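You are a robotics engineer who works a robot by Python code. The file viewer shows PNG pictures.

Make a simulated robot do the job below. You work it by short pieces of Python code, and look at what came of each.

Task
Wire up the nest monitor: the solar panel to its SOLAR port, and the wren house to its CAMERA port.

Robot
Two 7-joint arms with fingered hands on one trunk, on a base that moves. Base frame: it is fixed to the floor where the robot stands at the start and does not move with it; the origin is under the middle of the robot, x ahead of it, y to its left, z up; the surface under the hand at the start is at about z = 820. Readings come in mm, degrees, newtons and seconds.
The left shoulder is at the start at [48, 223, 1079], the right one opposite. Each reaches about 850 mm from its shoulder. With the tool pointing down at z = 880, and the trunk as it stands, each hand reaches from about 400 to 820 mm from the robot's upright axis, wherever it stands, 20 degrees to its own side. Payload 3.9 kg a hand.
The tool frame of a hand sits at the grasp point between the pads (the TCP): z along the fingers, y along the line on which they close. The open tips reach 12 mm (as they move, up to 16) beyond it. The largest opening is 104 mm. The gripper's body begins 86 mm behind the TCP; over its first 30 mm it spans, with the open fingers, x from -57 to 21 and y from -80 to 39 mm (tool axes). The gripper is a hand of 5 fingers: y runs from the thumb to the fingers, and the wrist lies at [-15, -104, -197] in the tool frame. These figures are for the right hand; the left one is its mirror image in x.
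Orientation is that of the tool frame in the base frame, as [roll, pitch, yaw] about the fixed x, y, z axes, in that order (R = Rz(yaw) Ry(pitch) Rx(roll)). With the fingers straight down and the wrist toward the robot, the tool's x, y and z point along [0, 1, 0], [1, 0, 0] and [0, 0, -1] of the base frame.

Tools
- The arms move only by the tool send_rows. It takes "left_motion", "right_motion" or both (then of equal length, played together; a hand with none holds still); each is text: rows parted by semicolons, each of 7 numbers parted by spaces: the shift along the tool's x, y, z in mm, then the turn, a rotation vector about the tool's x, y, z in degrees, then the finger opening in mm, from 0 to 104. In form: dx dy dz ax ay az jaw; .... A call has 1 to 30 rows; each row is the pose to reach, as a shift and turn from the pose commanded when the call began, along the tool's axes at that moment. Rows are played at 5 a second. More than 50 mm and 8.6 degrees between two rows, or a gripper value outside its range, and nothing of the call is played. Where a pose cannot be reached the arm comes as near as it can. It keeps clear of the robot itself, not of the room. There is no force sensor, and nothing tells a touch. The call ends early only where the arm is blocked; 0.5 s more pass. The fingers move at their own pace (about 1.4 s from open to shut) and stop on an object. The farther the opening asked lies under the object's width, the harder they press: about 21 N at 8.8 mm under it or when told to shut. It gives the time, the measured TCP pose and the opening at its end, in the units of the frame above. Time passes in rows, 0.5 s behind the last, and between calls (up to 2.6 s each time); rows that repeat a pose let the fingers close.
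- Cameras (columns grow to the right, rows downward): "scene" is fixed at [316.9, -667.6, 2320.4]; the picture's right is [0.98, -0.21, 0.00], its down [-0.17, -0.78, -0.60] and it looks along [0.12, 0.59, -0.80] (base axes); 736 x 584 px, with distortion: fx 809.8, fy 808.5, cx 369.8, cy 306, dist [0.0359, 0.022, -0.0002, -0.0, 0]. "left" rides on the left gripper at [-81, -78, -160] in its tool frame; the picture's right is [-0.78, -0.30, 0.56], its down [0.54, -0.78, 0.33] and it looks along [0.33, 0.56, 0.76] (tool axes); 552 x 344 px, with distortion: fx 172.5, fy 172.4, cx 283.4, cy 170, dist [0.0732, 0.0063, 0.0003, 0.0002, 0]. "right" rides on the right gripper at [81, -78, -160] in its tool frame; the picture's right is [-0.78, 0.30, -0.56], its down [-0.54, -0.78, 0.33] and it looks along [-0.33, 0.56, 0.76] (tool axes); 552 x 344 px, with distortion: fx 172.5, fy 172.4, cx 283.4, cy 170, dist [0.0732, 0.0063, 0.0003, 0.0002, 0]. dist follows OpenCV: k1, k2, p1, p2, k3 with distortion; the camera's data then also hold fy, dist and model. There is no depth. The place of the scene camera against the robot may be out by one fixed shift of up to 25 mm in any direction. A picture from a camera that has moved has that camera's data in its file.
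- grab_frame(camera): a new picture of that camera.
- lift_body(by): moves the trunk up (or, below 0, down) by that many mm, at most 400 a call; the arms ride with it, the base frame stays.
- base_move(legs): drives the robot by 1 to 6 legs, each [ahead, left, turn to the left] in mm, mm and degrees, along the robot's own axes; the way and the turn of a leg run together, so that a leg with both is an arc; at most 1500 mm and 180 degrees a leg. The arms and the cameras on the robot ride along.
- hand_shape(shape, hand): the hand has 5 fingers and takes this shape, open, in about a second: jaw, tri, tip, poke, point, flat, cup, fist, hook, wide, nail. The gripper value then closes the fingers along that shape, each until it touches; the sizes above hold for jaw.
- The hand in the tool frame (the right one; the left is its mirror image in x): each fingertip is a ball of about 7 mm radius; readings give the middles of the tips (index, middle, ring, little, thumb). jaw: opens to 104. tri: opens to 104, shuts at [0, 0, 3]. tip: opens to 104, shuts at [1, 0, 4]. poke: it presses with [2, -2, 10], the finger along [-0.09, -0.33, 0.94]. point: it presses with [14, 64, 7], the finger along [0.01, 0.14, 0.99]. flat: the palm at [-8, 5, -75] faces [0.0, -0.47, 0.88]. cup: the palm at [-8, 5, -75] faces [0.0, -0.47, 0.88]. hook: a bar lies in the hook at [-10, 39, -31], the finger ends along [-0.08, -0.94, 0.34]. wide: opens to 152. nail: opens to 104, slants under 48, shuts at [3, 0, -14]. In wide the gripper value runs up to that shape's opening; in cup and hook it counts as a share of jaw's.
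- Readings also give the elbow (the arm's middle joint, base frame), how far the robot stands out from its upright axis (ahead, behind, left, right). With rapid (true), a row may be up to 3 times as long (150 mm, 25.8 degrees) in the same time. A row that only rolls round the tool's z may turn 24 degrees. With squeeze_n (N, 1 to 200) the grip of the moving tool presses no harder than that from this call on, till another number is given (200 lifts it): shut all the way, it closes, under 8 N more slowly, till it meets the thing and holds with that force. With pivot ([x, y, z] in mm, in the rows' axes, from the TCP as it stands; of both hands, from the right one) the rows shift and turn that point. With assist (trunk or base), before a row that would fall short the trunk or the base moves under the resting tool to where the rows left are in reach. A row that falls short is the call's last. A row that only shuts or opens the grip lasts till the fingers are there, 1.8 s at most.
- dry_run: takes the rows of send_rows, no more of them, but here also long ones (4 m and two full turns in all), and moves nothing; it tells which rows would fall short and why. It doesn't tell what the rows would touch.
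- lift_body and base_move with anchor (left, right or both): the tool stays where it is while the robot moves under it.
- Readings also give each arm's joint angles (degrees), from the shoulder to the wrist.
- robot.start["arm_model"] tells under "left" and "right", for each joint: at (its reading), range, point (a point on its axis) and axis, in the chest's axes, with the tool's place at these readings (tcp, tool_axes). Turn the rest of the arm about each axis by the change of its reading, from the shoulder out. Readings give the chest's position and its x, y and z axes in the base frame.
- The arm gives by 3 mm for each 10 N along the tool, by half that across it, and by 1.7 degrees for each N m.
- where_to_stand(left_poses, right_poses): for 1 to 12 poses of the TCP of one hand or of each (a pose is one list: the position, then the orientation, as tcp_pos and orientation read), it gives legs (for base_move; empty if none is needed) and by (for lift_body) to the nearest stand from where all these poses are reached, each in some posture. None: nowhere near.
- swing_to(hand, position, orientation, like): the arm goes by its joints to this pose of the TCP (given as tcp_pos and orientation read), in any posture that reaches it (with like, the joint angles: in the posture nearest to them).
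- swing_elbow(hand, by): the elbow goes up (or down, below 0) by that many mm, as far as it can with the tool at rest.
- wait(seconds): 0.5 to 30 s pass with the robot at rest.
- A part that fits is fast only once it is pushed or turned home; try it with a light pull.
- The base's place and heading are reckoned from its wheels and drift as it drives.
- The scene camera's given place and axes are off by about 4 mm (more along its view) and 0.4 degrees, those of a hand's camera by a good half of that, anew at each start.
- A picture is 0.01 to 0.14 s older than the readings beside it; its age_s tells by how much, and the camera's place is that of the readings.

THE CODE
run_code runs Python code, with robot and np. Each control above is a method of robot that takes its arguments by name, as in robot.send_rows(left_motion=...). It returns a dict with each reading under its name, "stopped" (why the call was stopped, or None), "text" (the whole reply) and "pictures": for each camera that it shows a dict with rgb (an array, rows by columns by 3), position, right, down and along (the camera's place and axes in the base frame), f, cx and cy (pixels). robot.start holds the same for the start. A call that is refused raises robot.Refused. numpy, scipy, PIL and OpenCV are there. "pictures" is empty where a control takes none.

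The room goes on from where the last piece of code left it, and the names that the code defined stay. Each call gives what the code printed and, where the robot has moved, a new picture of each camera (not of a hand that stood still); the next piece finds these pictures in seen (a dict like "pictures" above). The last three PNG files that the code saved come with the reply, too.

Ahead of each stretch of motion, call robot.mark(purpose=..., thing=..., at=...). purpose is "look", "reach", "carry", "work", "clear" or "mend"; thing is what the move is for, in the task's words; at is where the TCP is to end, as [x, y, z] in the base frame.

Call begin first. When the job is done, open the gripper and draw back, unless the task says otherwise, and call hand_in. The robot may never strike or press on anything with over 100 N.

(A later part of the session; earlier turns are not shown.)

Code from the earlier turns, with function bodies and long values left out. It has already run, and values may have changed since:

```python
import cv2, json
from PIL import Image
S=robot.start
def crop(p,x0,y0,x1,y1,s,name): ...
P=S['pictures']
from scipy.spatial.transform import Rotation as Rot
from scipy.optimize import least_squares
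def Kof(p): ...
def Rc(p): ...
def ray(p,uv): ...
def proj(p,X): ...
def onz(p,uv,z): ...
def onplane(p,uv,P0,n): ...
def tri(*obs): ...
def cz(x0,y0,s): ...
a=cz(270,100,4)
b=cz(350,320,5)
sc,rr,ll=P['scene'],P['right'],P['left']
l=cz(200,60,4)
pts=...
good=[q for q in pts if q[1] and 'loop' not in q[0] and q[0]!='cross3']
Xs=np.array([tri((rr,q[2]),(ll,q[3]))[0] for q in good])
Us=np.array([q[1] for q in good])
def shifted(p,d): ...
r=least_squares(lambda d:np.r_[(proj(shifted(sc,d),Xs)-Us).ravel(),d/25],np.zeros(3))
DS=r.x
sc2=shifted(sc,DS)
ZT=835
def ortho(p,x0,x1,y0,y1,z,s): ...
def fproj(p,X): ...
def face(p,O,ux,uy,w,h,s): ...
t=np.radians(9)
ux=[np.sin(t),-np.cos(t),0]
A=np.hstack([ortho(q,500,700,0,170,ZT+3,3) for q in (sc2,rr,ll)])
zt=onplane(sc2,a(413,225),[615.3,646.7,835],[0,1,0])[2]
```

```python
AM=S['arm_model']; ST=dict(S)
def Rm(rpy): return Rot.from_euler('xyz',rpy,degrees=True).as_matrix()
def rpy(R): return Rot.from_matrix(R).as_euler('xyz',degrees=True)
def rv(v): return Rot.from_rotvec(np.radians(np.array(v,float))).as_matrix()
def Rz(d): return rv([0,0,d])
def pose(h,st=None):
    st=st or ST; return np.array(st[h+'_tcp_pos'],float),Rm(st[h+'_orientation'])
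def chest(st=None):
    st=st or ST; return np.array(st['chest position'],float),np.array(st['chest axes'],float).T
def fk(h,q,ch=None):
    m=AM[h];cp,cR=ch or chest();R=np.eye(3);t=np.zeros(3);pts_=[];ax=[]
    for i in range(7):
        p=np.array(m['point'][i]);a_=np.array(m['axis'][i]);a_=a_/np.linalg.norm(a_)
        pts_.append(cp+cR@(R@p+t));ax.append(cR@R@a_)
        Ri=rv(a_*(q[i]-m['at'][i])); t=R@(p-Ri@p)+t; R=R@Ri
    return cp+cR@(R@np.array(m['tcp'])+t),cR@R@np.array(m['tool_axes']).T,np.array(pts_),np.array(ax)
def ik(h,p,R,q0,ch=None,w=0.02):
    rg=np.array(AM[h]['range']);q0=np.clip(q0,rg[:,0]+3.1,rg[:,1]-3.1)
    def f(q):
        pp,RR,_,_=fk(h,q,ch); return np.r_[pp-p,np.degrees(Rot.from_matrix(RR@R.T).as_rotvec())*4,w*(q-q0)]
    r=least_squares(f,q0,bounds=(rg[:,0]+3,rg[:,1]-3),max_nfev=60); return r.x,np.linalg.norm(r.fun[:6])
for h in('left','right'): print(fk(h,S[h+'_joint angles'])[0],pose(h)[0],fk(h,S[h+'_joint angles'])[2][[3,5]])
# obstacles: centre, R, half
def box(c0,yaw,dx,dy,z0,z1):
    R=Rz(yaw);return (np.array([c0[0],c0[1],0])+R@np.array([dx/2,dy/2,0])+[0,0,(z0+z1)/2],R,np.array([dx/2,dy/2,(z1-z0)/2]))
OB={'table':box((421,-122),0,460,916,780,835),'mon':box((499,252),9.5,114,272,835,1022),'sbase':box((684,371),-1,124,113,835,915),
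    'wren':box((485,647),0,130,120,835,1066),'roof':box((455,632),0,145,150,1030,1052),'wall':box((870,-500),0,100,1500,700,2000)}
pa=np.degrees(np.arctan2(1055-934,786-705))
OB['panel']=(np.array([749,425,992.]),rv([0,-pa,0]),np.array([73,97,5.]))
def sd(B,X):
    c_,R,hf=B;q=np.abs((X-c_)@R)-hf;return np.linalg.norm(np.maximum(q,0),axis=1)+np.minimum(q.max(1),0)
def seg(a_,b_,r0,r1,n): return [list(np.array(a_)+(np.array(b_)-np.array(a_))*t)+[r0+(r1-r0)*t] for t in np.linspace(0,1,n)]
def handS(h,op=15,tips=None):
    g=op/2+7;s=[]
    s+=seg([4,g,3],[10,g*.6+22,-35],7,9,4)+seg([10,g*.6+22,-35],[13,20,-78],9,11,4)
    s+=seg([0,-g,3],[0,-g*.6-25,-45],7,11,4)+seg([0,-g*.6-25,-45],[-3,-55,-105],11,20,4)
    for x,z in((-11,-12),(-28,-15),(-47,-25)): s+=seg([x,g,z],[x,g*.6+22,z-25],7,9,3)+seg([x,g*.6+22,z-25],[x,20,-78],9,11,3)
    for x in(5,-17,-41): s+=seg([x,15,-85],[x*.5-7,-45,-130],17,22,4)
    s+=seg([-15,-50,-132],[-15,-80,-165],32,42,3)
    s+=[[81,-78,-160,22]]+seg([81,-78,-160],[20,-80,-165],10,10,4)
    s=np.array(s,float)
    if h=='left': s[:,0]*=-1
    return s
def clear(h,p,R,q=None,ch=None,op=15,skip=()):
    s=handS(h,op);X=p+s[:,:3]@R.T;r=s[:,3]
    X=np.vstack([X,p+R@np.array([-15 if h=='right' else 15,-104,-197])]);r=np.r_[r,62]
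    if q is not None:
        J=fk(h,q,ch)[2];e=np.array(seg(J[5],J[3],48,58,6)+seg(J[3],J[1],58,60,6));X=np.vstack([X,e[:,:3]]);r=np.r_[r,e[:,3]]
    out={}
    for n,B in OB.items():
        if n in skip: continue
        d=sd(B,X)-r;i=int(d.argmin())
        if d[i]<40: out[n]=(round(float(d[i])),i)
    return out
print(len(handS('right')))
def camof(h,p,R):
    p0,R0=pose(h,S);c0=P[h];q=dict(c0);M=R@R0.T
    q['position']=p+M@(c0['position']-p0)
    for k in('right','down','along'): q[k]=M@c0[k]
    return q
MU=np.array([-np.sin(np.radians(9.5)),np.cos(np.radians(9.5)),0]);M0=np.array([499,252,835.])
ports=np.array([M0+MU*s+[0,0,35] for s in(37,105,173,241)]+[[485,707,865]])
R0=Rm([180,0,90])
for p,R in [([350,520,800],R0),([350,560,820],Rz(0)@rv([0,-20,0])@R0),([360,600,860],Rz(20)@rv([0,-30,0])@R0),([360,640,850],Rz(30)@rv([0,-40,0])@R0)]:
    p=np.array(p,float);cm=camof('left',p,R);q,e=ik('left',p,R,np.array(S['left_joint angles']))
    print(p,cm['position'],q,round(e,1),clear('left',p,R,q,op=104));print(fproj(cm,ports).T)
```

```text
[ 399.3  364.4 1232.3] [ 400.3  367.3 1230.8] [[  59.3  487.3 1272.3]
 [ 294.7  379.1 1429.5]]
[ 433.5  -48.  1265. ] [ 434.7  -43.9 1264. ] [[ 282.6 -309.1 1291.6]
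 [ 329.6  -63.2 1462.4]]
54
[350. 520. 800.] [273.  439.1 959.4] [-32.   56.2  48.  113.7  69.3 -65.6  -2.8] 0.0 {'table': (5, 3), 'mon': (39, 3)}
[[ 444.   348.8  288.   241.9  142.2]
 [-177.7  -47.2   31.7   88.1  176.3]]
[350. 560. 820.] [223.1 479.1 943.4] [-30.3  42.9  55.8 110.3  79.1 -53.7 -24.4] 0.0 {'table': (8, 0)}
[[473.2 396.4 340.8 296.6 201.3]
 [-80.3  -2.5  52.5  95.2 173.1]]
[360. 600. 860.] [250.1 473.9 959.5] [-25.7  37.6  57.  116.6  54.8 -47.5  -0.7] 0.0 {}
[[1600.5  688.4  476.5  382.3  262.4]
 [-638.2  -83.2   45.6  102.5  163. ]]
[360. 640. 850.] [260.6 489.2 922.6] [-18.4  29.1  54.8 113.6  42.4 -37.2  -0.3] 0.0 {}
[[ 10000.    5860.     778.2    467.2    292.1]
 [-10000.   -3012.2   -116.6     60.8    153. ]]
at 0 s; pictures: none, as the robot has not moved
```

```python
from scipy.optimize import minimize
from scipy.ndimage import distance_transform_edt, map_coordinates
mk=np.ones((344,552),np.uint8)
cv2.fillPoly(mk,[np.array([[0,222],[60,212],[150,183],[225,133],[255,140],[286,160],[245,180],[275,205],[320,255],[315,275],[285,268],[240,238],[215,250],[165,344],[0,344]])],0)
mk[0]=mk[-1]=0;mk[:,0]=mk[:,-1]=0
DT=distance_transform_edt(mk)-distance_transform_edt(1-mk)
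lab=np.array([M0+MU*(s+d)+[0,0,z] for s in(37,105,173,241) for d in(-25,25) for z in (10,68)]+[[485,707+d,z] for d in(-25,25) for z in(850,895)])
def score(x,show=False):
    p=x[:3]*10;R=rv(x[3:]*5)@R0;cm=camof('left',p,R)
    uv=fproj(cm,lab);uc=np.clip(uv,[0,0],[551,343]);d=map_coordinates(DT,[uc[:,1],uc[:,0]],order=1)-np.linalg.norm(uv-uc,axis=1)
    res=[]
    for X in ports+[0,0,15]:
        u=fproj(cm,np.array([X,X+MU,X+[0,0,1]]));res.append(np.linalg.svd(u[1:]-u[0])[1][1])
    cl=min([v[0] for v in clear('left',p,R,op=104).values()]+[40])
    s=handS('left',104);X=p+s[:,:3]@R.T;cl=min((sd(B,X)-s[:,3]).min() for B in OB.values())
    if show: print(p,x[3:]*5,cm['position'],np.array(res)*10,d.min(),cl)
    return -10*min(res[:4])-2*np.mean(res)+np.sum(np.maximum(0,5-d))*.05+max(0,30-cl)*.3+0.002*np.sum((x[3:])**2)
for x0 in ([35,52,85,0,-4,0],[35,45,90,0,-6,-4],[35,40,88,0,-8,-8],[35,55,90,-6,-6,0],[36,50,90,6,-6,-4]):
    r=minimize(score,np.array(x0,float),method='Nelder-Mead',options=dict(maxfev=1200,initial_simplex=np.array(x0)+np.vstack([np.zeros(6),np.eye(6)*3])));print(round(r.fun,2),end=' ');score(r.x,True)
    p=r.x[:3]*10;R=rv(r.x[3:]*5)@R0;print('   ',rpy(R),ik('left',p,R,np.array(S['left_joint angles'])))
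```

```text
-8.89 [321.9 397.7 828. ] [-28.8   6.   30.8] [ 292.1  379.1 1019.4] [7.5 8.3 9.3 7.5 5.1] 5.000013737932733 37.800850783888755
    [-165.6   25.5  124.7] (array([-29.9,  49.4,  48.3, 131.7,  68.8, -78.6,  48.8]), np.float64(0.018010467646528375))
-8.81 [401.4 508.8 929.4] [  5.6 -72.3 -10.6] [220.2 448.9 891.2] [8.  7.8 7.8 7.8 5.7] 5.00000163629511 30.0000006520561
    [107.9 -10.1  85. ] (array([  2.6,  14.5,  61. , 108.9, 108.4, -58.4, -78. ]), np.float64(0.023369128999569642))
-8.85 [403.3 506.5 923.3] [  9.6 -73.9 -10.7] [225.8 442.5 875.8] [8.  7.8 7.8 7.8 5.6] 5.000000124953772 30.00000277383063
    [106.1 -13.1  87.4] (array([  3.6,  11.9,  61. , 108.9, 108.6, -58.4, -84. ]), np.float64(0.024508112837008298))
-9.36 [312.9 423.8 819.1] [-29.6  -2.1  36.2] [ 265.4  396.1 1005.8] [8.  8.3 8.8 8.  4.8] 4.976661690580954 50.435683288003986
    [-172.1   28.2  129. ] (array([-31.8,  39.3,  52.1, 133.2,  62.7, -74.4,  45.8]), np.float64(0.01947103258193197))
-8.78 [400.1 489.2 933.2] [ 29.4 -68.1  -8. ] [238.6 397.6 875. ] [9.5 8.8 8.3 7.7 4.8] 4.999980147786005 30.000025689640736
    [107.9 -26.8 100.3] (array([-42.4,  41.6,  40.5, 122.9,  51.2,  16.6, -23.9]), np.float64(0.023838778926377906))
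at 0 s; pictures: none, as the robot has not moved
```

```python
from scipy.interpolate import PchipInterpolator
from scipy.spatial.transform import RotationSpline
CMD={h:pose(h,S) for h in('left','right')}; JAW={'left':104,'right':104}; LOG=[]
def upd(r):
    for k,v in r.items():
        if k not in('pictures','text'): ST[k]=v
    if r.get('pictures'): LOG.append(r)
    return r
def path(h,wps,step=40,ang=7,ease=True,start=None):
    p0,Ra=start or CMD[h];W=[(p0,Ra,JAW[h])]
    for w in wps: W.append((np.array(w[0],float),w[1] if len(w)>1 and w[1] is not None else W[-1][1],w[2] if len(w)>2 else W[-1][2]))
    t=[0]
    for u,v in zip(W,W[1:]): t.append(t[-1]+max(np.linalg.norm(v[0]-u[0])/step,np.degrees(Rot.from_matrix(v[1]@u[1].T).magnitude())/ang,.3))
    t=np.array(t);fp=PchipInterpolator(t,np.array([w[0] for w in W]));fj=PchipInterpolator(t,[w[2] for w in W])
    inc=np.cumsum([np.zeros(3)]+[Rot.from_matrix(v[1]@u[1].T).as_rotvec() for u,v in zip(W,W[1:])],0)
    from scipy.spatial.transform import Slerp
    fr=Slerp(t,Rot.from_matrix([w[1] for w in W]))
    tt=np.linspace(0,t[-1],400);pp=fp(tt);RR=fr(tt)
    ds=np.maximum(np.linalg.norm(np.diff(pp,axis=0),axis=1)/step,np.degrees((RR[1:]*RR[:-1].inv()).magnitude())/ang)+1e-6
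    s=np.r_[0,np.cumsum(ds)];L=s[-1]
    n=max(1,int(np.ceil(L+(1.2 if ease and L>2 else 0)-.02)));v=np.ones(n)
    if ease and L>2: v[0]=.55;v[-1]=.4;v[-2]=.85
    ts=np.clip(np.interp(np.cumsum(v)/v.sum()*L,s,tt),0,t[-1])
    return [(fp(x),fr(x).as_matrix(),float(np.clip(fj(x),0,104))) for x in ts]
def rows(h,ps,start=None):
    p0,Ra=start or CMD[h]
    return '; '.join(' '.join('%.2f'%v for v in np.r_[Ra.T@(p-p0),np.degrees(Rot.from_matrix(Ra.T@R).as_rotvec()),j]) for p,R,j in ps)
def check(h,ps,skip=(),q=None,ch=None):
    q=np.array(ST[h+'_joint angles']) if q is None else q
    for p,R,j in ps:
        q,e=ik(h,p,R,q,ch);print(p,q.round(0),round(e,1),clear(h,p,R,q,ch,op=j,skip=skip))
    return q
def dry(h,ps): return robot.dry_run(**{h+'_motion':rows(h,ps)})['text']
def show(r,h):
    print('t',r['time_s'],'stopped:',r['stopped'],'tcp',r[h+'_tcp_pos'],r[h+'_orientation'],'open',r[h+'_opening'],'q',r[h+'_joint angles'],'elbow',r[h+'_elbow'])
    p,R=pose(h,r);print('  meas-cmd',p-CMD[h][0],np.degrees(Rot.from_matrix(R@CMD[h][1].T).as_rotvec()).round(2))
def go(h,ps,**kw):
    r=upd(robot.send_rows(**{h+'_motion':rows(h,ps)},**kw));CMD[h]=(ps[-1][0].copy(),ps[-1][1].copy());JAW[h]=ps[-1][2];show(r,h)
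    if r['stopped']: print(r['text'])
    return r
RL=Rm([108,-10,85]);psL=path('left',[([385,440,1090],Rm([145,-5,88])),([398,510,930],RL)])
check('left',psL);print(dry('left',psL))
```

```text
[ 397.4  375.3 1216.4] [ 12. 119.  36. 100. 112. -83.  25.] 0.0 {}
[ 392.9  389.6 1190. ] [ 18. 108.  35. 109. 102. -82.  28.] 0.0 {}
[ 389.3  403.6 1163.3] [ 22.  94.  36. 118.  91. -86.  27.] 0.0 {}
[ 386.7  417.4 1136.2] [ 21.  79.  43. 125.  81. -90.  23.] 0.0 {}
[ 385.3  431.  1108.8] [ 17.  65.  50. 130.  74. -91.  15.] 0.0 {}
[ 385.   444.2 1081. ] [ 13.  52.  55. 133.  70. -87.   4.] 0.0 {}
[ 385.6  457.3 1053. ] [ 10.  41.  60. 133.  70. -80.  -8.] 0.0 {}
[ 387.   470.1 1024.6] [  8.  30.  62. 131.  73. -74. -23.] 0.0 {}
[389.3 482.6 995.9] [  8.  21.  64. 127.  80. -69. -39.] 0.0 {'mon': (37, 0)}
[392.5 495.  966.8] [ 10.  14.  66. 120.  88. -68. -55.] 0.0 {'mon': (33, 0)}
[396.1 505.2 941.8] [ 12.  11.  68. 113.  96. -70. -69.] 0.0 {'mon': (33, 0)}
[398. 510. 930.] [ 13.  10.  69. 109.  99. -71. -74.] 0.0 {'mon': (33, 0)}
every row is in reach
left fingertips at the last pose, as now bent (base frame): [[416.0, 491.0, 984.0], [419.0, 508.0, 987.0], [417.0, 524.0, 992.0], [399.0, 540.0, 998.0], [382.0, 519.0, 875.0]]
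at 0 s; pictures: scene
```

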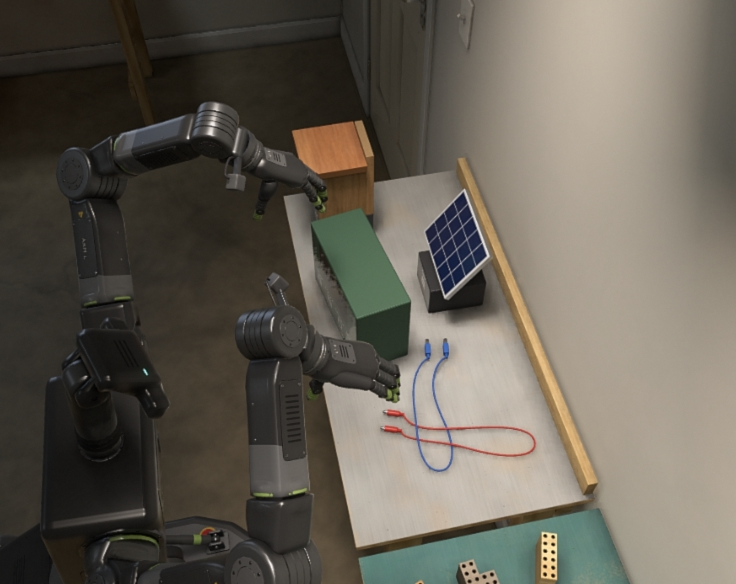

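```python
psL=path('left',[([378,440,1090],Rm([145,-5,88])),([392,510,930],RL)])
robot.mark(purpose='look',thing="nest monitor's port labels",at=[392,510,930])
r=go('left',psL);L1=r['pictures']['left'];print({k:v for k,v in L1.items() if k!='rgb'})
Image.fromarray(face(L1,M0,-MU,[0,0,1],(-290,20),(-15,200),4)).save('a.png')
Image.fromarray(face(L1,[485,647,835],[0,-1,0],[0,0,1],(-140,20),(-15,130),6)).save('b.png')
crop(L1,0,0,552,344,2.5,'c.png')
```

```text
t 3.6 stopped: None tcp [391.2, 507.7, 930.1] [107.9, -9.7, 85.2] open 103.9 q [15.2, 8.1, 71.1, 110.6, 97.4, -74.0, -72.8] elbow [95.9, 288.6, 758.6]
  meas-cmd [-0.8 -2.3  0.1] [-0.3 -0.1  0.2]
Traceback (most recent call last):
  File "code10", line 4, in <module>
    r=go('left',psL);L1=r['pictures']['left'];print({k:v for k,v in L1.items() if k!='rgb'})
                        ~~~~~~~~~~~~~^^^^^^^^
KeyError: 'left'
at 4 s; pictures: scene, left
```

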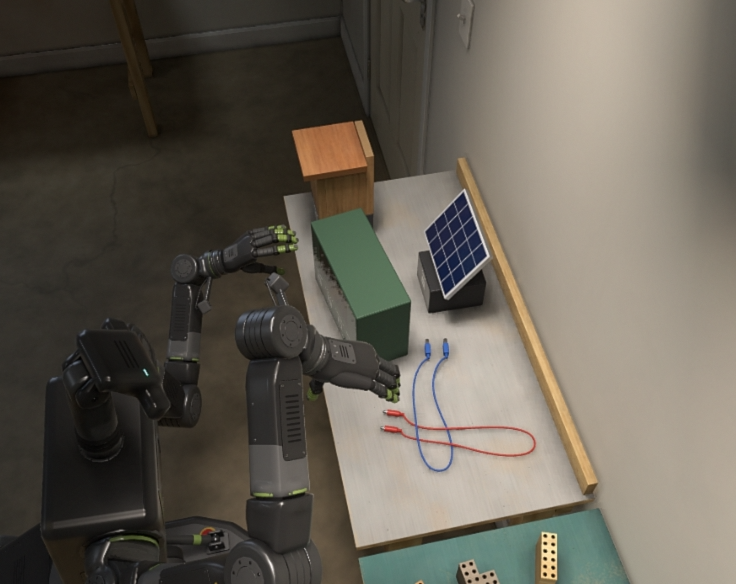

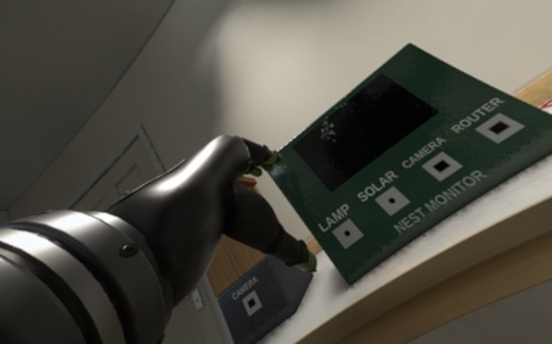

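```python
L1=seen['left'];print({k:v for k,v in L1.items() if k!='rgb'})
def stack(cam,n=6):
    ps=[robot.grab_frame(camera=cam)['pictures'][cam] for _ in range(n)]
    q=dict(ps[-1]);q['rgb']=np.clip(np.mean([p['rgb'].astype(float) for p in ps],0)+.5,0,255).astype(np.uint8);return q
L1=stack('left');print(L1['position'])
def gam(A,g=.6): return (255*(A/255.)**g).astype(np.uint8)
Image.fromarray(gam(face(L1,M0,-MU,[0,0,1],(-290,20),(-15,200),4))).save('a.png')
Image.fromarray(gam(face(L1,[485,647,835],[0,-1,0],[0,0,1],(-140,20),(-15,130),6))).save('b.png')
crop(gam(L1['rgb']),200,30,552,344,3.5,'c.png')
```

```text
{'position': array([210.7, 448.4, 893.1]), 'right': array([ 0.4, -0.7, -0.6]), 'down': array([ 0.1,  0.7, -0.7]), 'along': array([0.9, 0.2, 0.3]), 'f': 172.5, 'cx': 283.4, 'cy': 170.0, 'fy': 172.4, 'dist': array([0.1, 0. , 0. , 0. , 0. ]), 'model': 'radial', 'age_s': 0.041}
[210.7 448.4 893.1]
at 4 s; pictures: a.png, b.png, c.png
```

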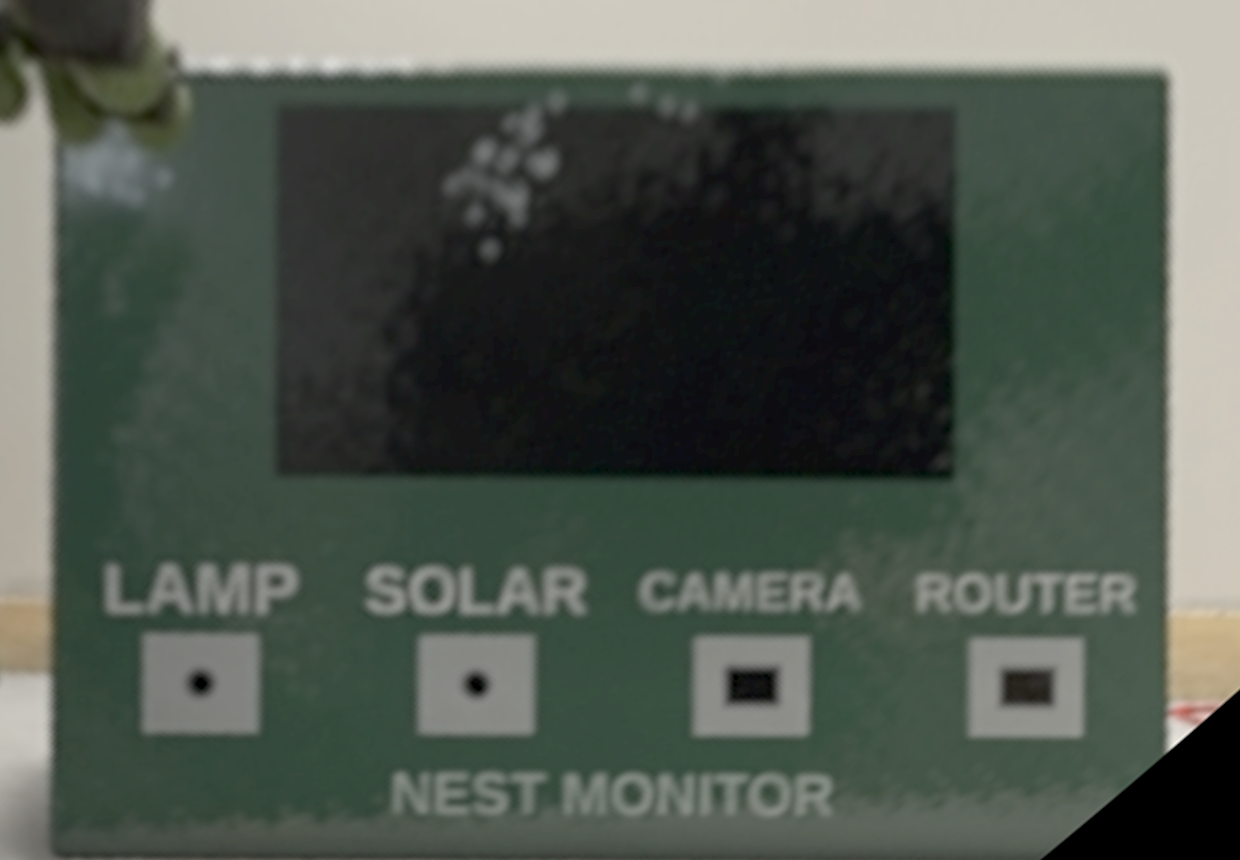

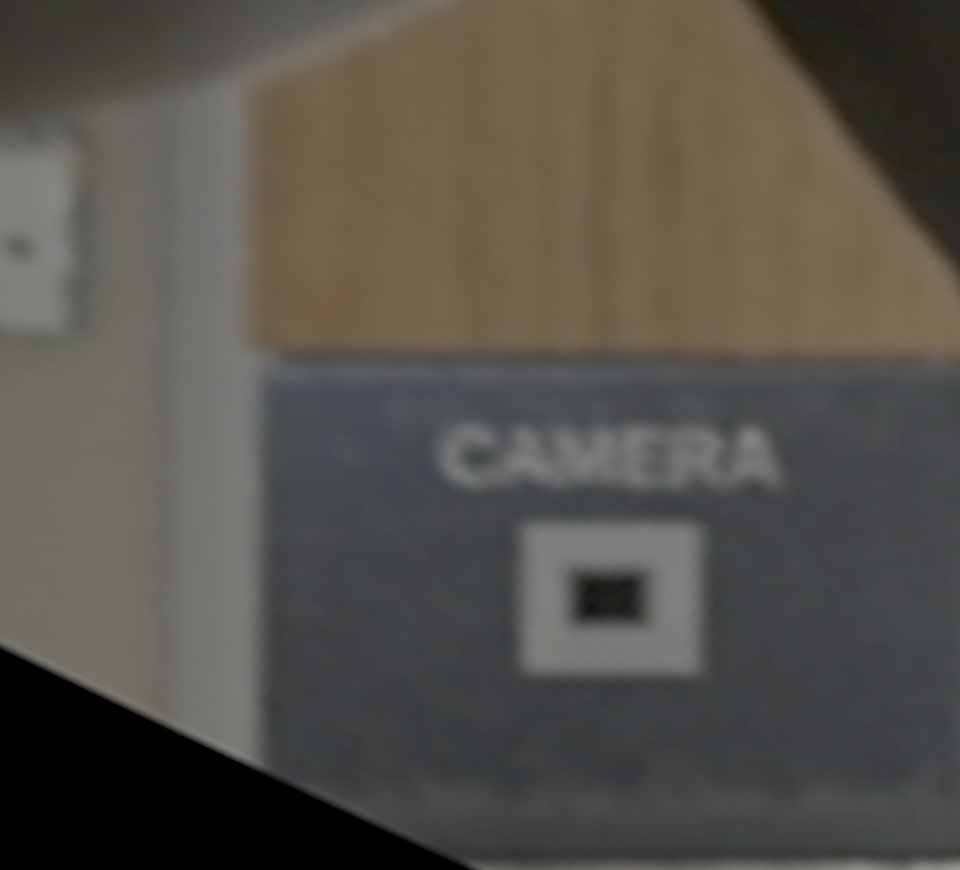

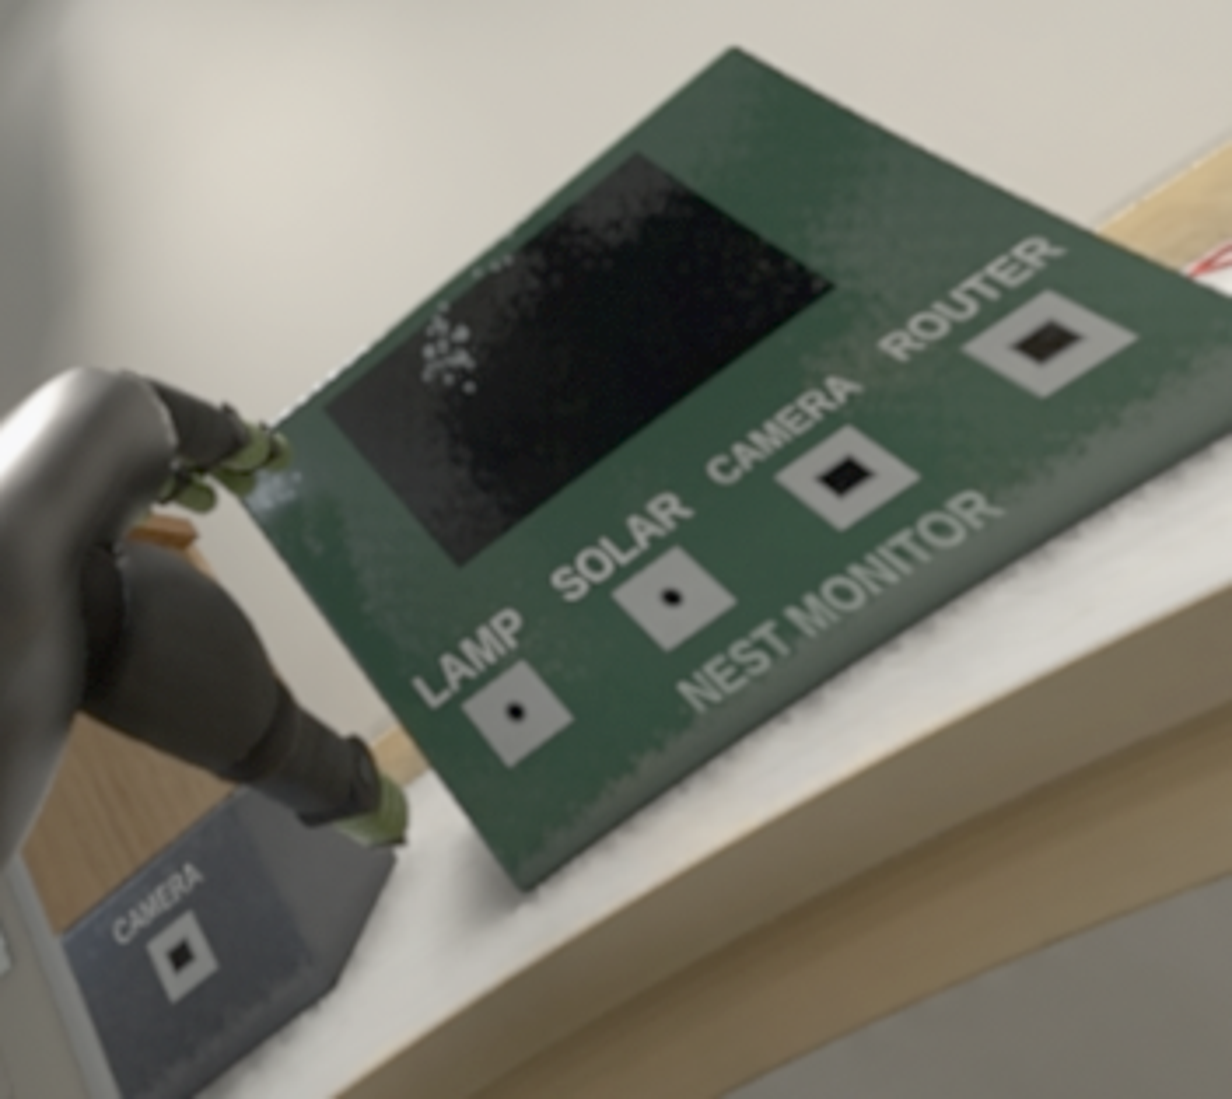

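```python
SC1=stack('scene',8);R1=stack('right',8);print(R1['position'])
def grid(p,x0,y0,x1,y1,s,name,g=.7,marks=(),st=10):
    A=gam(p['rgb'],g);M=np.array([[1/s,0,x0],[0,1/s,y0]],float)
    B=cv2.warpAffine(A,M,(int((x1-x0)*s),int((y1-y0)*s)),flags=cv2.INTER_CUBIC|cv2.WARP_INVERSE_MAP)
    for m in marks:
        u=(np.array(m[:2])-[x0,y0])*s
        if np.all(np.abs(u)<5000): cv2.circle(B,tuple(int(round(v*16)) for v in u),2*16,m[2] if len(m)>2 else (255,255,0),-1,cv2.LINE_AA,4)
    if name: Image.fromarray(B).save(name)
    return B
grid(SC1,400,180,510,320,8,'a.png');grid(SC1,280,110,420,370,5,'b.png');grid(R1,0,0,200,190,6,'c.png')
```

```text
[ 355.4   34.9 1424.7]
at 4 s; pictures: a.png, b.png, c.png
```

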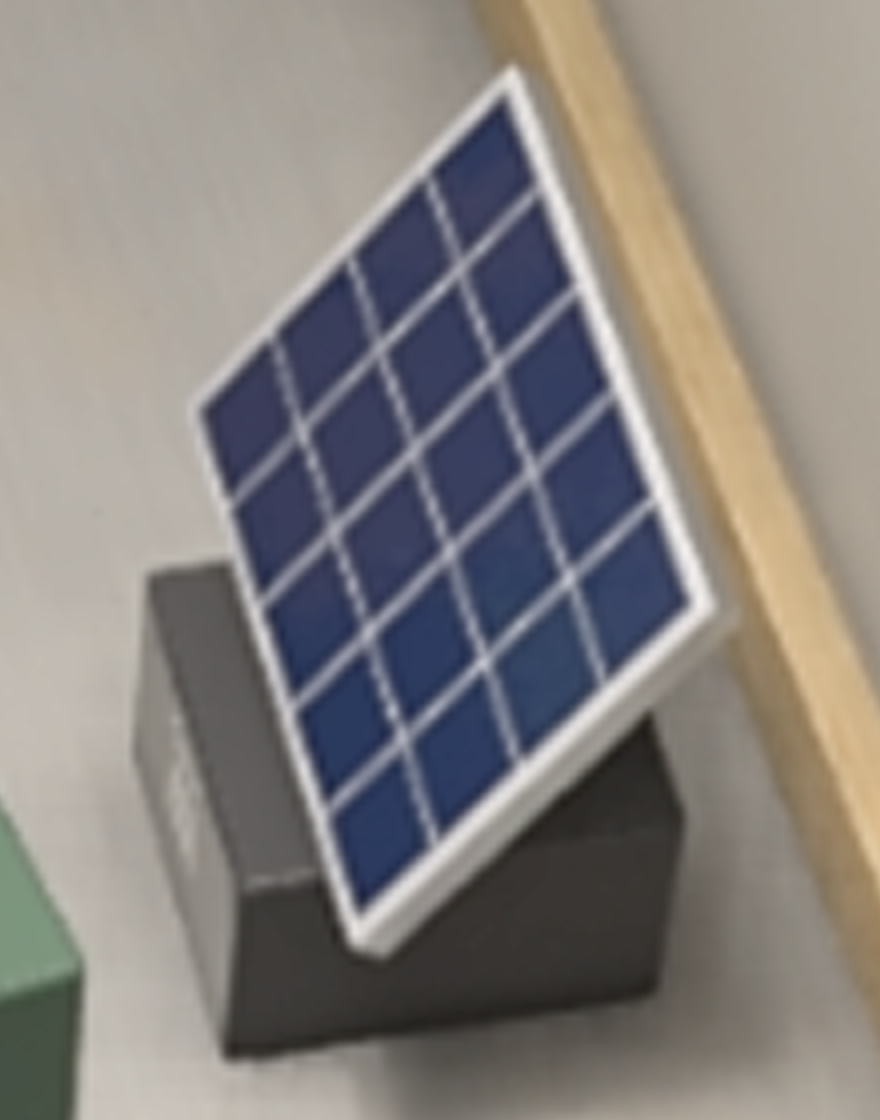

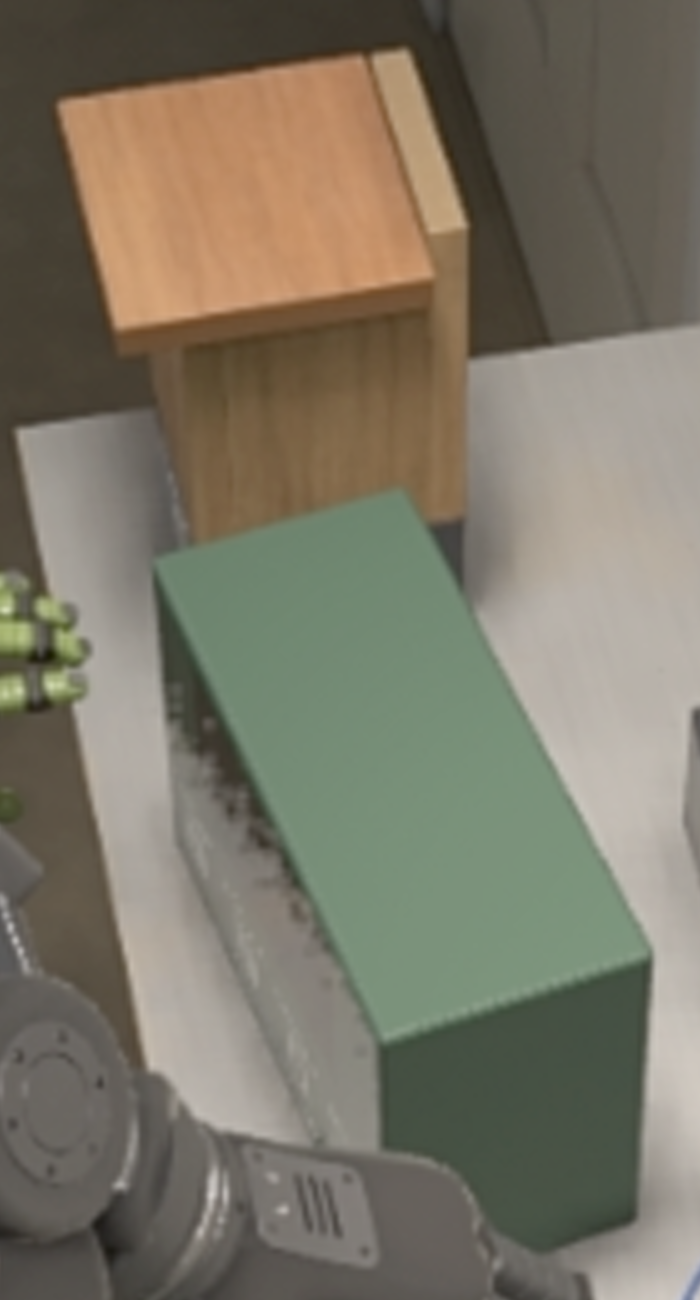

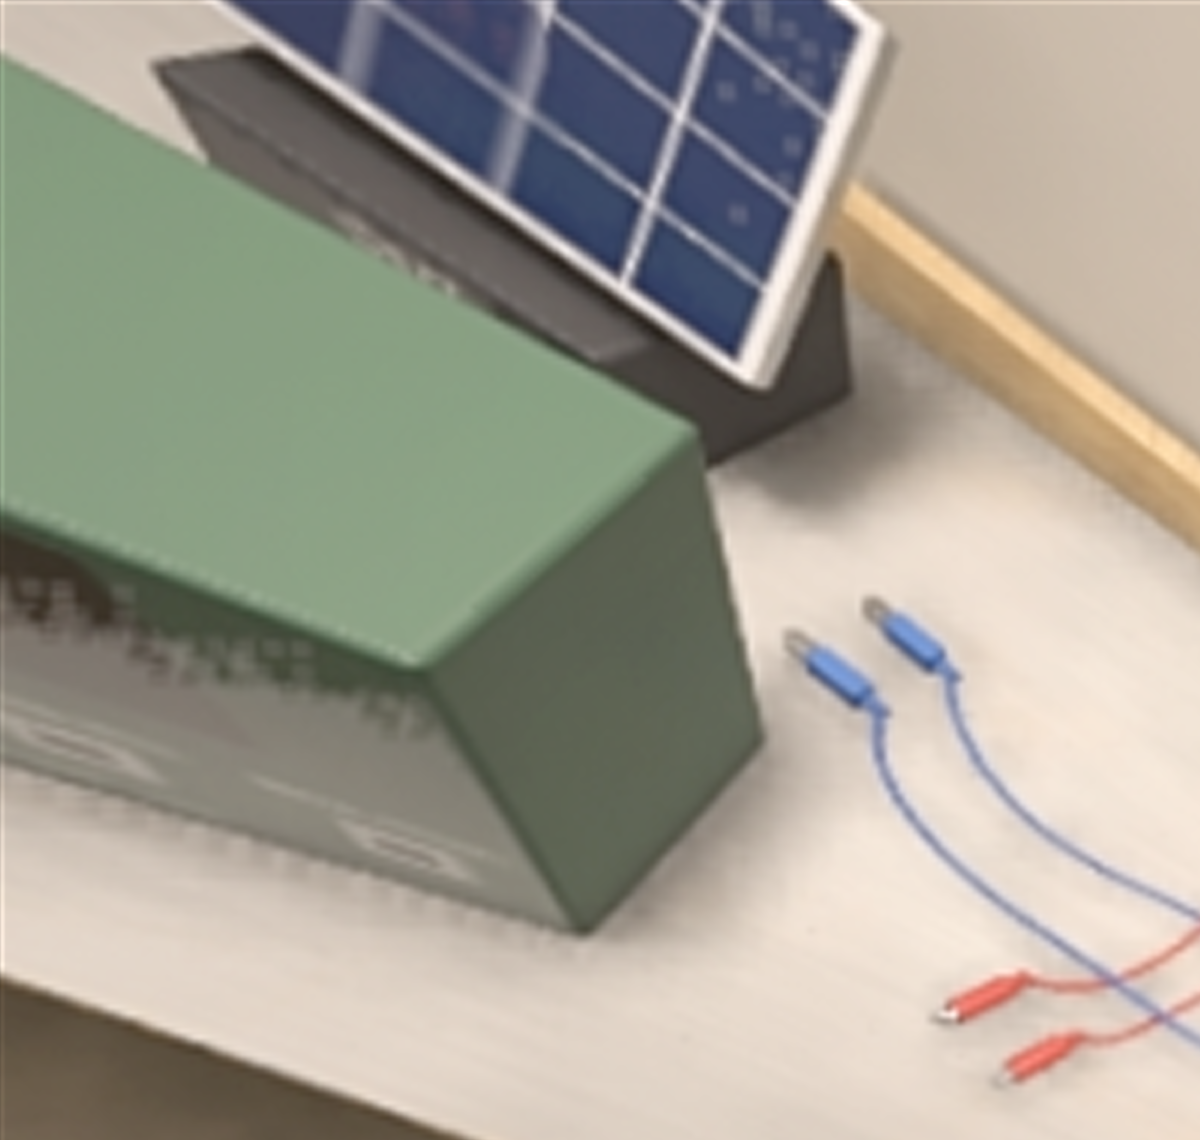

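```python
def gz(x0,y0,s): return lambda u,v:(x0+u/s,y0+v/s)
ga=gz(400,180,8);gb=gz(280,110,5);gc=gz(0,0,6);gl=cz(200,30,3.5)
def adj(p,d):
    q=dict(p);R=Rc(p);q['position']=np.array(p['position'])+R.T@d[:3];R2=rv(d[3:])@R
    q['right'],q['down'],q['along']=R2;return q
names='zt mx my ma mL mD mH sx sy sa sW sD sH wx wy wa wW wD wH plx plz ptx ptz py0 py1'.split()
x0=np.array([820,499,252,9.5,278,114,197,690,378,-1,113,124,90,490,660,0,120,130,245,20,115,100,235,-42,150.])
def model(x):
    g=dict(zip(names,x));zt=g['zt'];Q={}
    for k,X,Y,A,W,D,H in(('m','mx','my','ma','mL','mD','mH'),('s','sx','sy','sa','sW','sD','sH'),('w','wx','wy','wa','wW','wD','wH')):
        for tn,tz in(('t',1),('b',0)):
            for nn,ny in(('n',0),('f',1)):
                for fn,fx in(('f',0),('b',1)):
                    Q[k+tn+nn+fn]=np.array([g[X],g[Y],zt])+Rz(g[A])@[fx*g[D],ny*g[W],tz*g[H]]
    for n,(xx,zz) in(('pl',('plx','plz')),('pt',('ptx','ptz'))):
        for m,yy in(('n','py0'),('f','py1')): Q[n+m]=Q['sbnf']+Rz(g['sa'])@[g[xx],g[yy],g[zz]]
    return Q
obs=[('S','mtnf',gb(383,1042)),('S','mtnb',gb(652,955)),('S','mtff',gb(155,562)),('S','mtfb',gb(403,487)),('S','mbnb',gb(638,1219)),('S','mbff',gb(176,842)),
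('S','stnf',ga(241,884)),('S','sbnf',ga(225,1058)),('S','sbnb',ga(657,991)),('S','stnb',ga(685,820)),('S','stff',ga(147,574)),('S','sbff',ga(133,750)),
('S','pln',ga(352,940)),('S','plf',ga(187,408)),('S','ptn',ga(716,606)),('S','ptf',ga(514,66)),
('S','wtnb',gb(468,226)),('S','wtfb',gb(409,48)),
('R','mtnf',gc(428,671)),('R','mtnb',gc(697,428)),('R','mbnf',gc(584,936)),('R','mbnb',gc(765,739)),('R','stff',gc(152,64)),('R','stnf',gc(600,362)),('R','sbnb',gc(853,393)),('R','stnb',gc(838,252)),('R','pln',gc(748,380)),('R','ptn',gc(884,27)),
('L0','mtnf',l(678,380)),('L0','mtnb',l(548,263)),('L0','mbnf',l(731,487)),('L0','mbff',l(441,695)),('L0','pln',l(466,296)),('L0','ptn',l(360,139)),('L0','ptf',l(179,294)),
('L1','mtnf',gl(735,44)),('L1','mbff',gl(525,893)),('L1','wbnf',gl(332,987)),('L1','wbnb',gl(398,856))]
free=[q for q in pts if q[0].startswith('red1') or q[0].startswith('red2')]
def res(v):
    x=v[:25];dS,dR,dL,dL1=v[25:49].reshape(4,6);Q=model(x);F=v[49:].reshape(-1,2)
    C={'S':adj(sc,dS),'R':adj(rr,dR),'L0':adj(ll,dL),'L1':adj(L1,dL+dL1)}
    r=[(fproj(C[c_],Q[n][None])[0]-u)/.5 for c_,n,u in obs]
    for q,f in zip(free,F):
        X=np.array([[f[0],f[1],x[0]+7]])
        r+=[(fproj(C[c_],X)[0]-u)/.6 for c_,u in zip(('S','R','L0'),q[1:])]
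    r+=[dS/[13,13,13,.3,.3,.3],dR/[2.5,2.5,2.5,.3,.3,.3],dL/[2.5,2.5,2.5,.3,.3,.3],dL1/[1.5,1.5,1.5,.2,.2,.2],(x-x0)/100]
    return np.concatenate(r)
fit=least_squares(res,np.r_[x0,np.zeros(24),np.array([[527,143],[513,109],[561,129],[546,95.]]).ravel()],loss='soft_l1')
G=dict(zip(names,fit.x[:25].round(1)));print({k:float(v) for k,v in G.items()});print(fit.x[25:49].reshape(4,6).round(2));print(fit.x[49:].reshape(-1,2))
print([(o[0],o[1],(e*.5).round(1).tolist()) for o,e in zip(obs,fit.fun[:2*len(obs)].reshape(-1,2)) if np.abs(e).max()>1.5])
Q=model(fit.x[:25]);dS=fit.x[25:31];sc3=adj(SC1,dS);print(sc3['position']-sc['position'])
for k,v in Q.items(): print(k,v,end='; ')
L1a=adj(L1,fit.x[37:43]+fit.x[43:49])
for n,u in(('solar',gl(672,598)),('camera',gl(846,477))): print(n,onplane(L1a,u,Q['mbnf'],Rz(G['ma'])[:,0]))
print('wren',onplane(L1a,gl(181,957),Q['wbnf'],Rz(G['wa'])[:,0]))
print([onz(sc3,u,G['zt']) for u in((357,548),(283.2,195.6))])
```

```text
{'zt': 820.4, 'mx': 501.2, 'my': 252.8, 'ma': 9.6, 'mL': 277.0, 'mD': 116.9, 'mH': 194.8, 'sx': 690.5, 'sy': 372.2, 'sa': -1.0, 'sW': 115.8, 'sD': 126.8, 'sH': 80.9, 'wx': 489.5, 'wy': 628.9, 'wa': 0.4, 'wW': 120.5, 'wD': 128.1, 'wH': 263.9, 'plx': 19.5, 'plz': 103.7, 'ptx': 105.8, 'ptz': 224.5, 'py0': -40.2, 'py1': 156.6}
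[[12.9 -0.4  2.5  0.2 -0.1 -0.2]
 [ 0.4  1.2 -1.1  0.1 -0.3  0.3]
 [ 0.4  0.9  2.4  0.2 -0.1  0.1]
 [-0.2  0.3  0.5  0.1  0.1 -0. ]]
[[530.6 140.8]
 [516.7 105.5]
 [565.7 126.8]
 [551.9  91.5]]
[('R', 'mtnf', [-0.9, -0.4])]
[13.  -0.9 -1.7]
mtnf [ 501.2  252.8 1015.2]; mtnb [ 616.4  272.3 1015.2]; mtff [ 455.1  525.9 1015.2]; mtfb [ 570.3  545.4 1015.2]; mbnf [501.2 252.8 820.4]; mbnb [616.4 272.3 820.4]; mbff [455.1 525.9 820.4]; mbfb [570.3 545.4 820.4]; stnf [690.5 372.2 901.3]; stnb [817.3 369.9 901.3]; stff [692.5 487.9 901.3]; stfb [819.3 485.7 901.3]; sbnf [690.5 372.2 820.4]; sbnb [817.3 369.9 820.4]; sbff [692.5 487.9 820.4]; sbfb [819.3 485.7 820.4]; wtnf [ 489.5  628.9 1084.3]; wtnb [ 617.6  629.8 1084.3]; wtff [ 488.7  749.4 1084.3]; wtfb [ 616.8  750.3 1084.3]; wbnf [489.5 628.9 820.4]; wbnb [617.6 629.8 820.4]; wbff [488.7 749.4 820.4]; wbfb [616.8 750.3 820.4]; pln [709.3 331.7 924.1]; plf [712.8 528.4 924.1]; ptn [ 795.6  330.2 1044.9]; ptf [ 799.   526.9 1044.9]; solar [472.5 422.5 863. ]
camera [484.  354.7 862.6]
wren [489.1 688.9 863.3]
[array([ 420.5, -131.2,  820.4]), array([421.1, 810.1, 820.4])]
at 4 s; pictures: none, as the robot has not moved
```

```python
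ZT=820.4
def setOB():
    OB['table']=box((421,-131),0,460,941,770,ZT);OB['mon']=box(Q['mbnf'],G['ma'],G['mD'],G['mL'],ZT,ZT+G['mH'])
    OB['sbase']=box(Q['sbnf'],G['sa'],G['sD'],G['sW'],ZT,ZT+G['sH']);OB['wren']=box(Q['wbnf'],G['wa'],G['wD'],G['wW'],ZT,ZT+G['wH'])
    OB['roof']=box(Q['wbnf']+[-33,-15,0],G['wa'],145,150,1048,1068)
    e1=Q['ptn']-Q['pln'];e2=Q['plf']-Q['pln'];n=np.cross(e1,e2);n/=np.linalg.norm(n)
    OB['panel']=((Q['pln']+Q['ptf'])/2-n*5,np.c_[e1/np.linalg.norm(e1),e2/np.linalg.norm(e2),n],np.array([np.linalg.norm(e1)/2,np.linalg.norm(e2)/2,5]))
setOB()
print('roof',onplane(sc3,gb(115,330),[0,614,0],[0,1,0]),onplane(sc3,gb(432,278),[0,614,0],[0,1,0]))
for z in(150,200,250,300): print(z,[onz(rr,u,z) for u in((163,290),(150,273),(125,268),(165,320),(80,278))],[onz(ll,u,z) for u in((466,268),(482,246),(470,295))])
def Rg(head,lean=0,roll=0):
    # right hand, plug along heading, index side leading, leaning back by lean, rolled (+: toward the thumb side)
    return Rz(head)@rv([-roll,0,0])@rv([0,-lean,0])@np.array([[1,0,0],[0,-1,0],[0,0,-1.]])
def chestat(x,y,hd,dz=0):
    cp,cR=chest(S);return np.array([x,y,dz])+Rz(hd)@cp,Rz(hd)@cR
A=(np.array([553,132,828.]),Rg(158));B=(np.array([675,430,863.]),Rg(-1))
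print(Rg(0,30,10)@[-15,-104,-197])
print(robot.where_to_stand(right_poses=[list(A[0])+list(rpy(A[1])),list(B[0])+list(rpy(B[1]))])['text'])
```

```text
roof [ 456.9  614.  1069.3] [ 598.1  614.  1071.9]
150 [array([ 217. , -131.9,  150. ]), array([265.2, -32.1, 150. ]), array([259.1,  74.9, 150. ]), array([ 118.5, -216.5,  150. ]), array([194.5, 188.5, 150. ])] [array([214.1, 167.8, 150. ]), array([271.9,  63.1, 150. ]), array([131. , 224.9, 150. ])]
200 [array([ 222.4, -125.3,  200. ]), array([268.7, -29.5, 200. ]), array([262.9,  73.4, 200. ]), array([ 127.8, -206.6,  200. ]), array([200.8, 182.5, 200. ])] [array([218.5, 172.6, 200. ]), array([274. ,  72.1, 200. ]), array([138.7, 227.3, 200. ])]
250 [array([ 227.9, -118.8,  250. ]), array([272.3, -26.8, 250. ]), array([266.7,  71.8, 250. ]), array([ 137.1, -196.8,  250. ]), array([207.1, 176.4, 250. ])] [array([222.9, 177.4, 250. ]), array([276. ,  81.1, 250. ]), array([146.5, 229.8, 250. ])]
300 [array([ 233.3, -112.3,  300. ]), array([275.8, -24.2, 300. ]), array([270.5,  70.2, 300. ]), array([ 146.3, -186.9,  300. ]), array([213.4, 170.4, 300. ])] [array([227.3, 182.1, 300. ]), array([278.1,  90.1, 300. ]), array([154.3, 232.3, 300. ])]
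[-111.5  130.7  142.6]
legs: [[225.0, 450.0, 0.0]]
by: 0.0
at 4 s; pictures: scene
```

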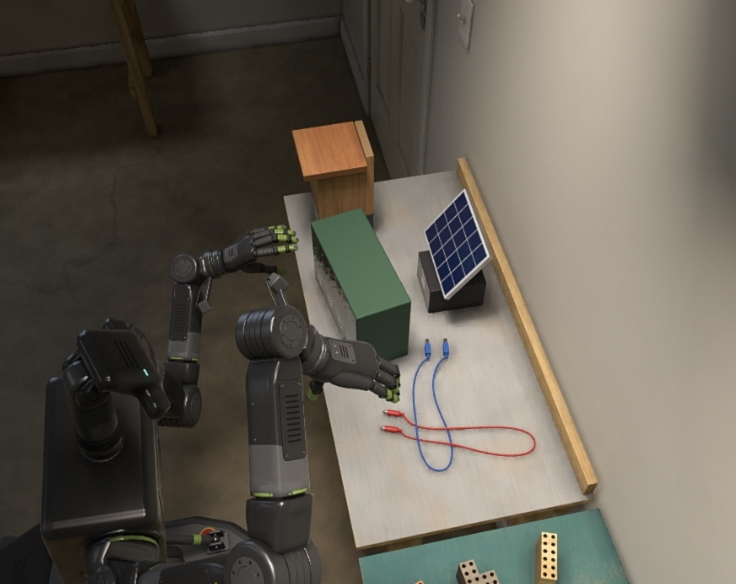

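```python
RG=np.array(AM['right']['range'])
def sim(ps,q,ch,h='right',skip=('table',)):
    worst=0;mm=999;cl={};qs=[]
    for p,R,j in ps:
        q,e=ik(h,p,R,q,ch);qs.append(q);worst=max(worst,e);mm=min(mm,np.minimum(q-RG[:,0],RG[:,1]-q).min())
        for k,v in clear(h,p,R,q,ch,op=j,skip=skip).items():
            if v[1]>=54 and v[0]<cl.get(k,(99,))[0]: cl[k]=v
    return qs,round(worst,1),round(mm),cl
JAWs=JAW['right'];JAW['right']=15
for bx,by,hd,dz in [(120,520,0,180),(120,580,0,180),(120,450,10,180),(120,420,25,180),(120,520,0,80),(120,600,0,100)]:
    ch=chestat(bx,by,hd,dz);p0,R0_=pose('right',S);st=(np.array([bx,by,dz])+Rz(hd)@p0,Rz(hd)@R0_)
    ps1=path('right',[([553,132,950],Rg(158)),A],start=st,step=60,ang=15,ease=False)
    qs,e,mm,cl=sim(ps1,np.array(S['right_joint angles']),ch);print((bx,by,hd,dz),'pick',qs[-1].round(),e,mm,cl)
    ps2=path('right',[([580,130,900],Rg(140)),([660,150,920],Rg(70)),([670,230,920],Rg(0)),([665,430,900],Rg(0)),B],start=A,step=60,ang=15,ease=False)
    q2,e,mm,cl=sim(ps2,qs[-1],ch);print('    cw',q2[-1].round(),e,mm,cl,fk('right',q2[-1],ch)[2][3])
JAW['right']=JAWs
```

```text
(120, 520, 0, 180) pick [  92.   63. -144.   78. -161.  -33. -141.] 119.1 3 {}
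    cw [  85.   -1. -110.   52. -108.   98.  -31.] 70.2 3 {'roof': (39, 54)} [ 486.   319.1 1180.4]
(120, 580, 0, 180) pick [  85.   59. -144.   55. -161.  -56. -136.] 147.6 3 {}
    cw [  88.    8. -114.   62. -106.   94.  -30.] 74.5 3 {'roof': (39, 54)} [ 488.9  326.5 1196.7]
(120, 450, 10, 180) pick [ -60.  123.    0.   97. -141.  -25. -149.] 98.6 3 {}
    cw [-63. 144.  45. 107. -94.  63. -14.] 173.9 3 {'roof': (39, 54)} [ 496.   105.4 1336.2]
(120, 420, 25, 180) pick [  -9.  100.  -47.  106. -161.  -17. -140.] 62.3 3 {}
    cw [  80.   23.  -97.   70. -110.  107.  -14.] 0.0 3 {'roof': (39, 54)} [ 570.4  264.  1161.4]
(120, 520, 0, 80) pick [ 113.   76. -144.  114. -135.   15. -169.] 144.2 3 {}
    cw [ 103.    0. -122.   63.  -88.   97.  -29.] 101.7 3 {'roof': (39, 54)} [ 495.   312.5 1181.4]
(120, 600, 0, 100) pick [  74.   44. -144.    5. -161.  -99. -118.] 180.6 3 {}
    cw [  71.   15. -144.    5. -161.  -53.   35.] 358.9 3 {'mon': (-62, 58), 'roof': (39, 54)} [ 446.4  300.4 1022.2]
at 4 s; pictures: none, as the robot has not moved
```

```python
rng=np.random.default_rng(0)
mR=AM['right'];AX=np.array([np.array(a_)/np.linalg.norm(a_) for a_ in mR['axis']]);PT=np.array(mR['point']);AT=np.array(mR['at']);TC=np.array(mR['tcp']);TA=Rot.from_matrix(np.array(mR['tool_axes']).T).as_matrix()
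KX=np.array([[[0,-a_[2],a_[1]],[a_[2],0,-a_[0]],[-a_[1],a_[0],0]] for a_ in AX]);KX2=KX@KX
def fkr(q,ch):
    cp,cR=ch;R=cR.copy();t=cp.copy();pp=np.zeros((7,3));ax=np.zeros((7,3));th=np.radians(q-AT)
    for i in range(7):
        pp[i]=R@PT[i]+t;ax[i]=R@AX[i];Ri=np.eye(3)+np.sin(th[i])*KX[i]+(1-np.cos(th[i]))*KX2[i];t=t+R@(PT[i]-Ri@PT[i]);R=R@Ri
    return R@TC+t,R@TA,pp,ax
def ikr(p,R,q,ch,it=40):
    q=np.array(q,float)
    for _ in range(it):
        pp,RR,J,ax=fkr(q,ch);e=np.r_[p-pp,cv2.Rodrigues(R@RR.T)[0].ravel()*230]
        if np.linalg.norm(e)<.05: break
        Jm=np.vstack([np.cross(ax,pp-J).T,ax.T*230]);fr=np.ones(7)
        for k in range(3):
            Jw=Jm*fr;dq=np.degrees(Jw.T@np.linalg.solve(Jw@Jw.T+25*np.eye(6),e))
            bad=((q<=RG[:,0]+1.01)&(dq<0))|((q>=RG[:,1]-1.01)&(dq>0))
            if not bad.any(): break
            fr[bad]=0
        dq*=min(1,15/(np.abs(dq).max()+1e-9));q=np.clip(q+dq,RG[:,0]+1,RG[:,1]-1)
    return q,np.linalg.norm(e)
def marg(q): return np.minimum(q-RG[:,0],RG[:,1]-q).min()
def sols(p,R,ch,n=120):
    out=[]
    for _ in range(n):
        q,e=ikr(p,R,rng.uniform(RG[:,0],RG[:,1]),ch,60)
        if e<.5 and all(np.abs(q-o).max()>18 for o in out): out.append(q)
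    return sorted(out,key=lambda q:(q[5]>0,q[2]))
for stand in[(120,520,0,150)]:
    ch=chestat(*stand)
    for n,X in(('A',A),('B',B)):
        for q in sols(*X,ch): print(n,q.round(),round(marg(q)),fkr(q,ch)[2][3].round(),{k:v for k,v in clear('right',*X,q,ch).items() if v[1]>54})
```

```text
A [ 106.   67. -142.   85.  155.  -37.  -98.] 5 [ 309.   -0. 1233.] {}
A [ 57.  73. -76.  85. 121. -49. -78.] 43 [ 258.  -11. 1158.] {}
A [ 27.  65. -32.  85. 103. -63. -72.] 52 [ 234.    4. 1094.] {}
A [ -63.  145.  -12.   85. -126.  -47. -151.] 2 [ 426.  107. 1300.] {}
A [ 18.  52.  -8.  85.  87. -77. -71.] 38 [ 225.   41. 1031.] {}
A [ -62.  129.    7.   85. -160.  -36. -130.] 4 [ 370.   44. 1284.] {}
A [  23.   23.   24.   85.   53. -107.  -81.] 8 [266. 161. 946.] {}
A [ 108.   14.  146.   85.  -96.  -69. -161.] 1 [ 480.  204. 1269.] {}
A [ 106.   66. -143.   85.  -24.   36.   81.] 4 [ 310.    1. 1234.] {}
A [ 72.  73. -95.  85. -52.  45.  98.] 52 [ 269.  -12. 1178.] {}
A [ 58.  73. -76.  85. -59.  49. 102.] 59 [ 259.  -11. 1159.] {}
A [ 25.  63. -28.  85. -79.  64. 108.] 51 [ 232.    8. 1086.] {}
A [-63. 146. -13.  85.  55.  47.  28.] 1 [ 428.  109. 1300.] {}
A [  18.   40.    6.   85. -106.   90.  107.] 25 [232.  83. 988.] {}
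A [-65. 121.  19.  85.  -2.  34.  65.] 1 [ 340.   19. 1263.] {}
A [  24.   21.   27.   85. -130.  109.   97.] 6 [272. 171. 944.] {}
A [ 75.  -7.  98.  85. 131. 110.  31.] 5 [ 468.  318. 1098.] {'mon': (15, 59)}
A [100.   5. 133.  85.  97.  81.  19.] 14 [ 493.  251. 1229.] {}
B [ 103.  -11. -146.   57.  111.  -80.  149.] 1 [ 488.  368. 1244.] {}
B [  95.   -2. -124.   57.   88.  -93.  151.] 21 [ 494.  326. 1202.] {}
B [  84.    2. -101.   57.   65. -105.  148.] 10 [ 486.  304. 1149.] {}
B [  49.  -22.  -11.   57.  -46. -113.  101.] 1 [ 384.  423. 1016.] {'mon': (-36, 58)}
B [ 103.  -11. -146.   57.  -69.   80.  -31.] 1 [ 488.  368. 1244.] {}
B [  95.   -2. -124.   57.  -92.   93.  -29.] 21 [ 494.  326. 1202.] {}
B [  83.    2.  -98.   57. -118.  106.  -33.] 9 [ 484.  303. 1142.] {}
B [ 49. -22. -11.  57. 134. 113. -79.] 1 [ 384.  423. 1016.] {'mon': (-36, 58)}
at 4 s; pictures: none, as the robot has not moved
```

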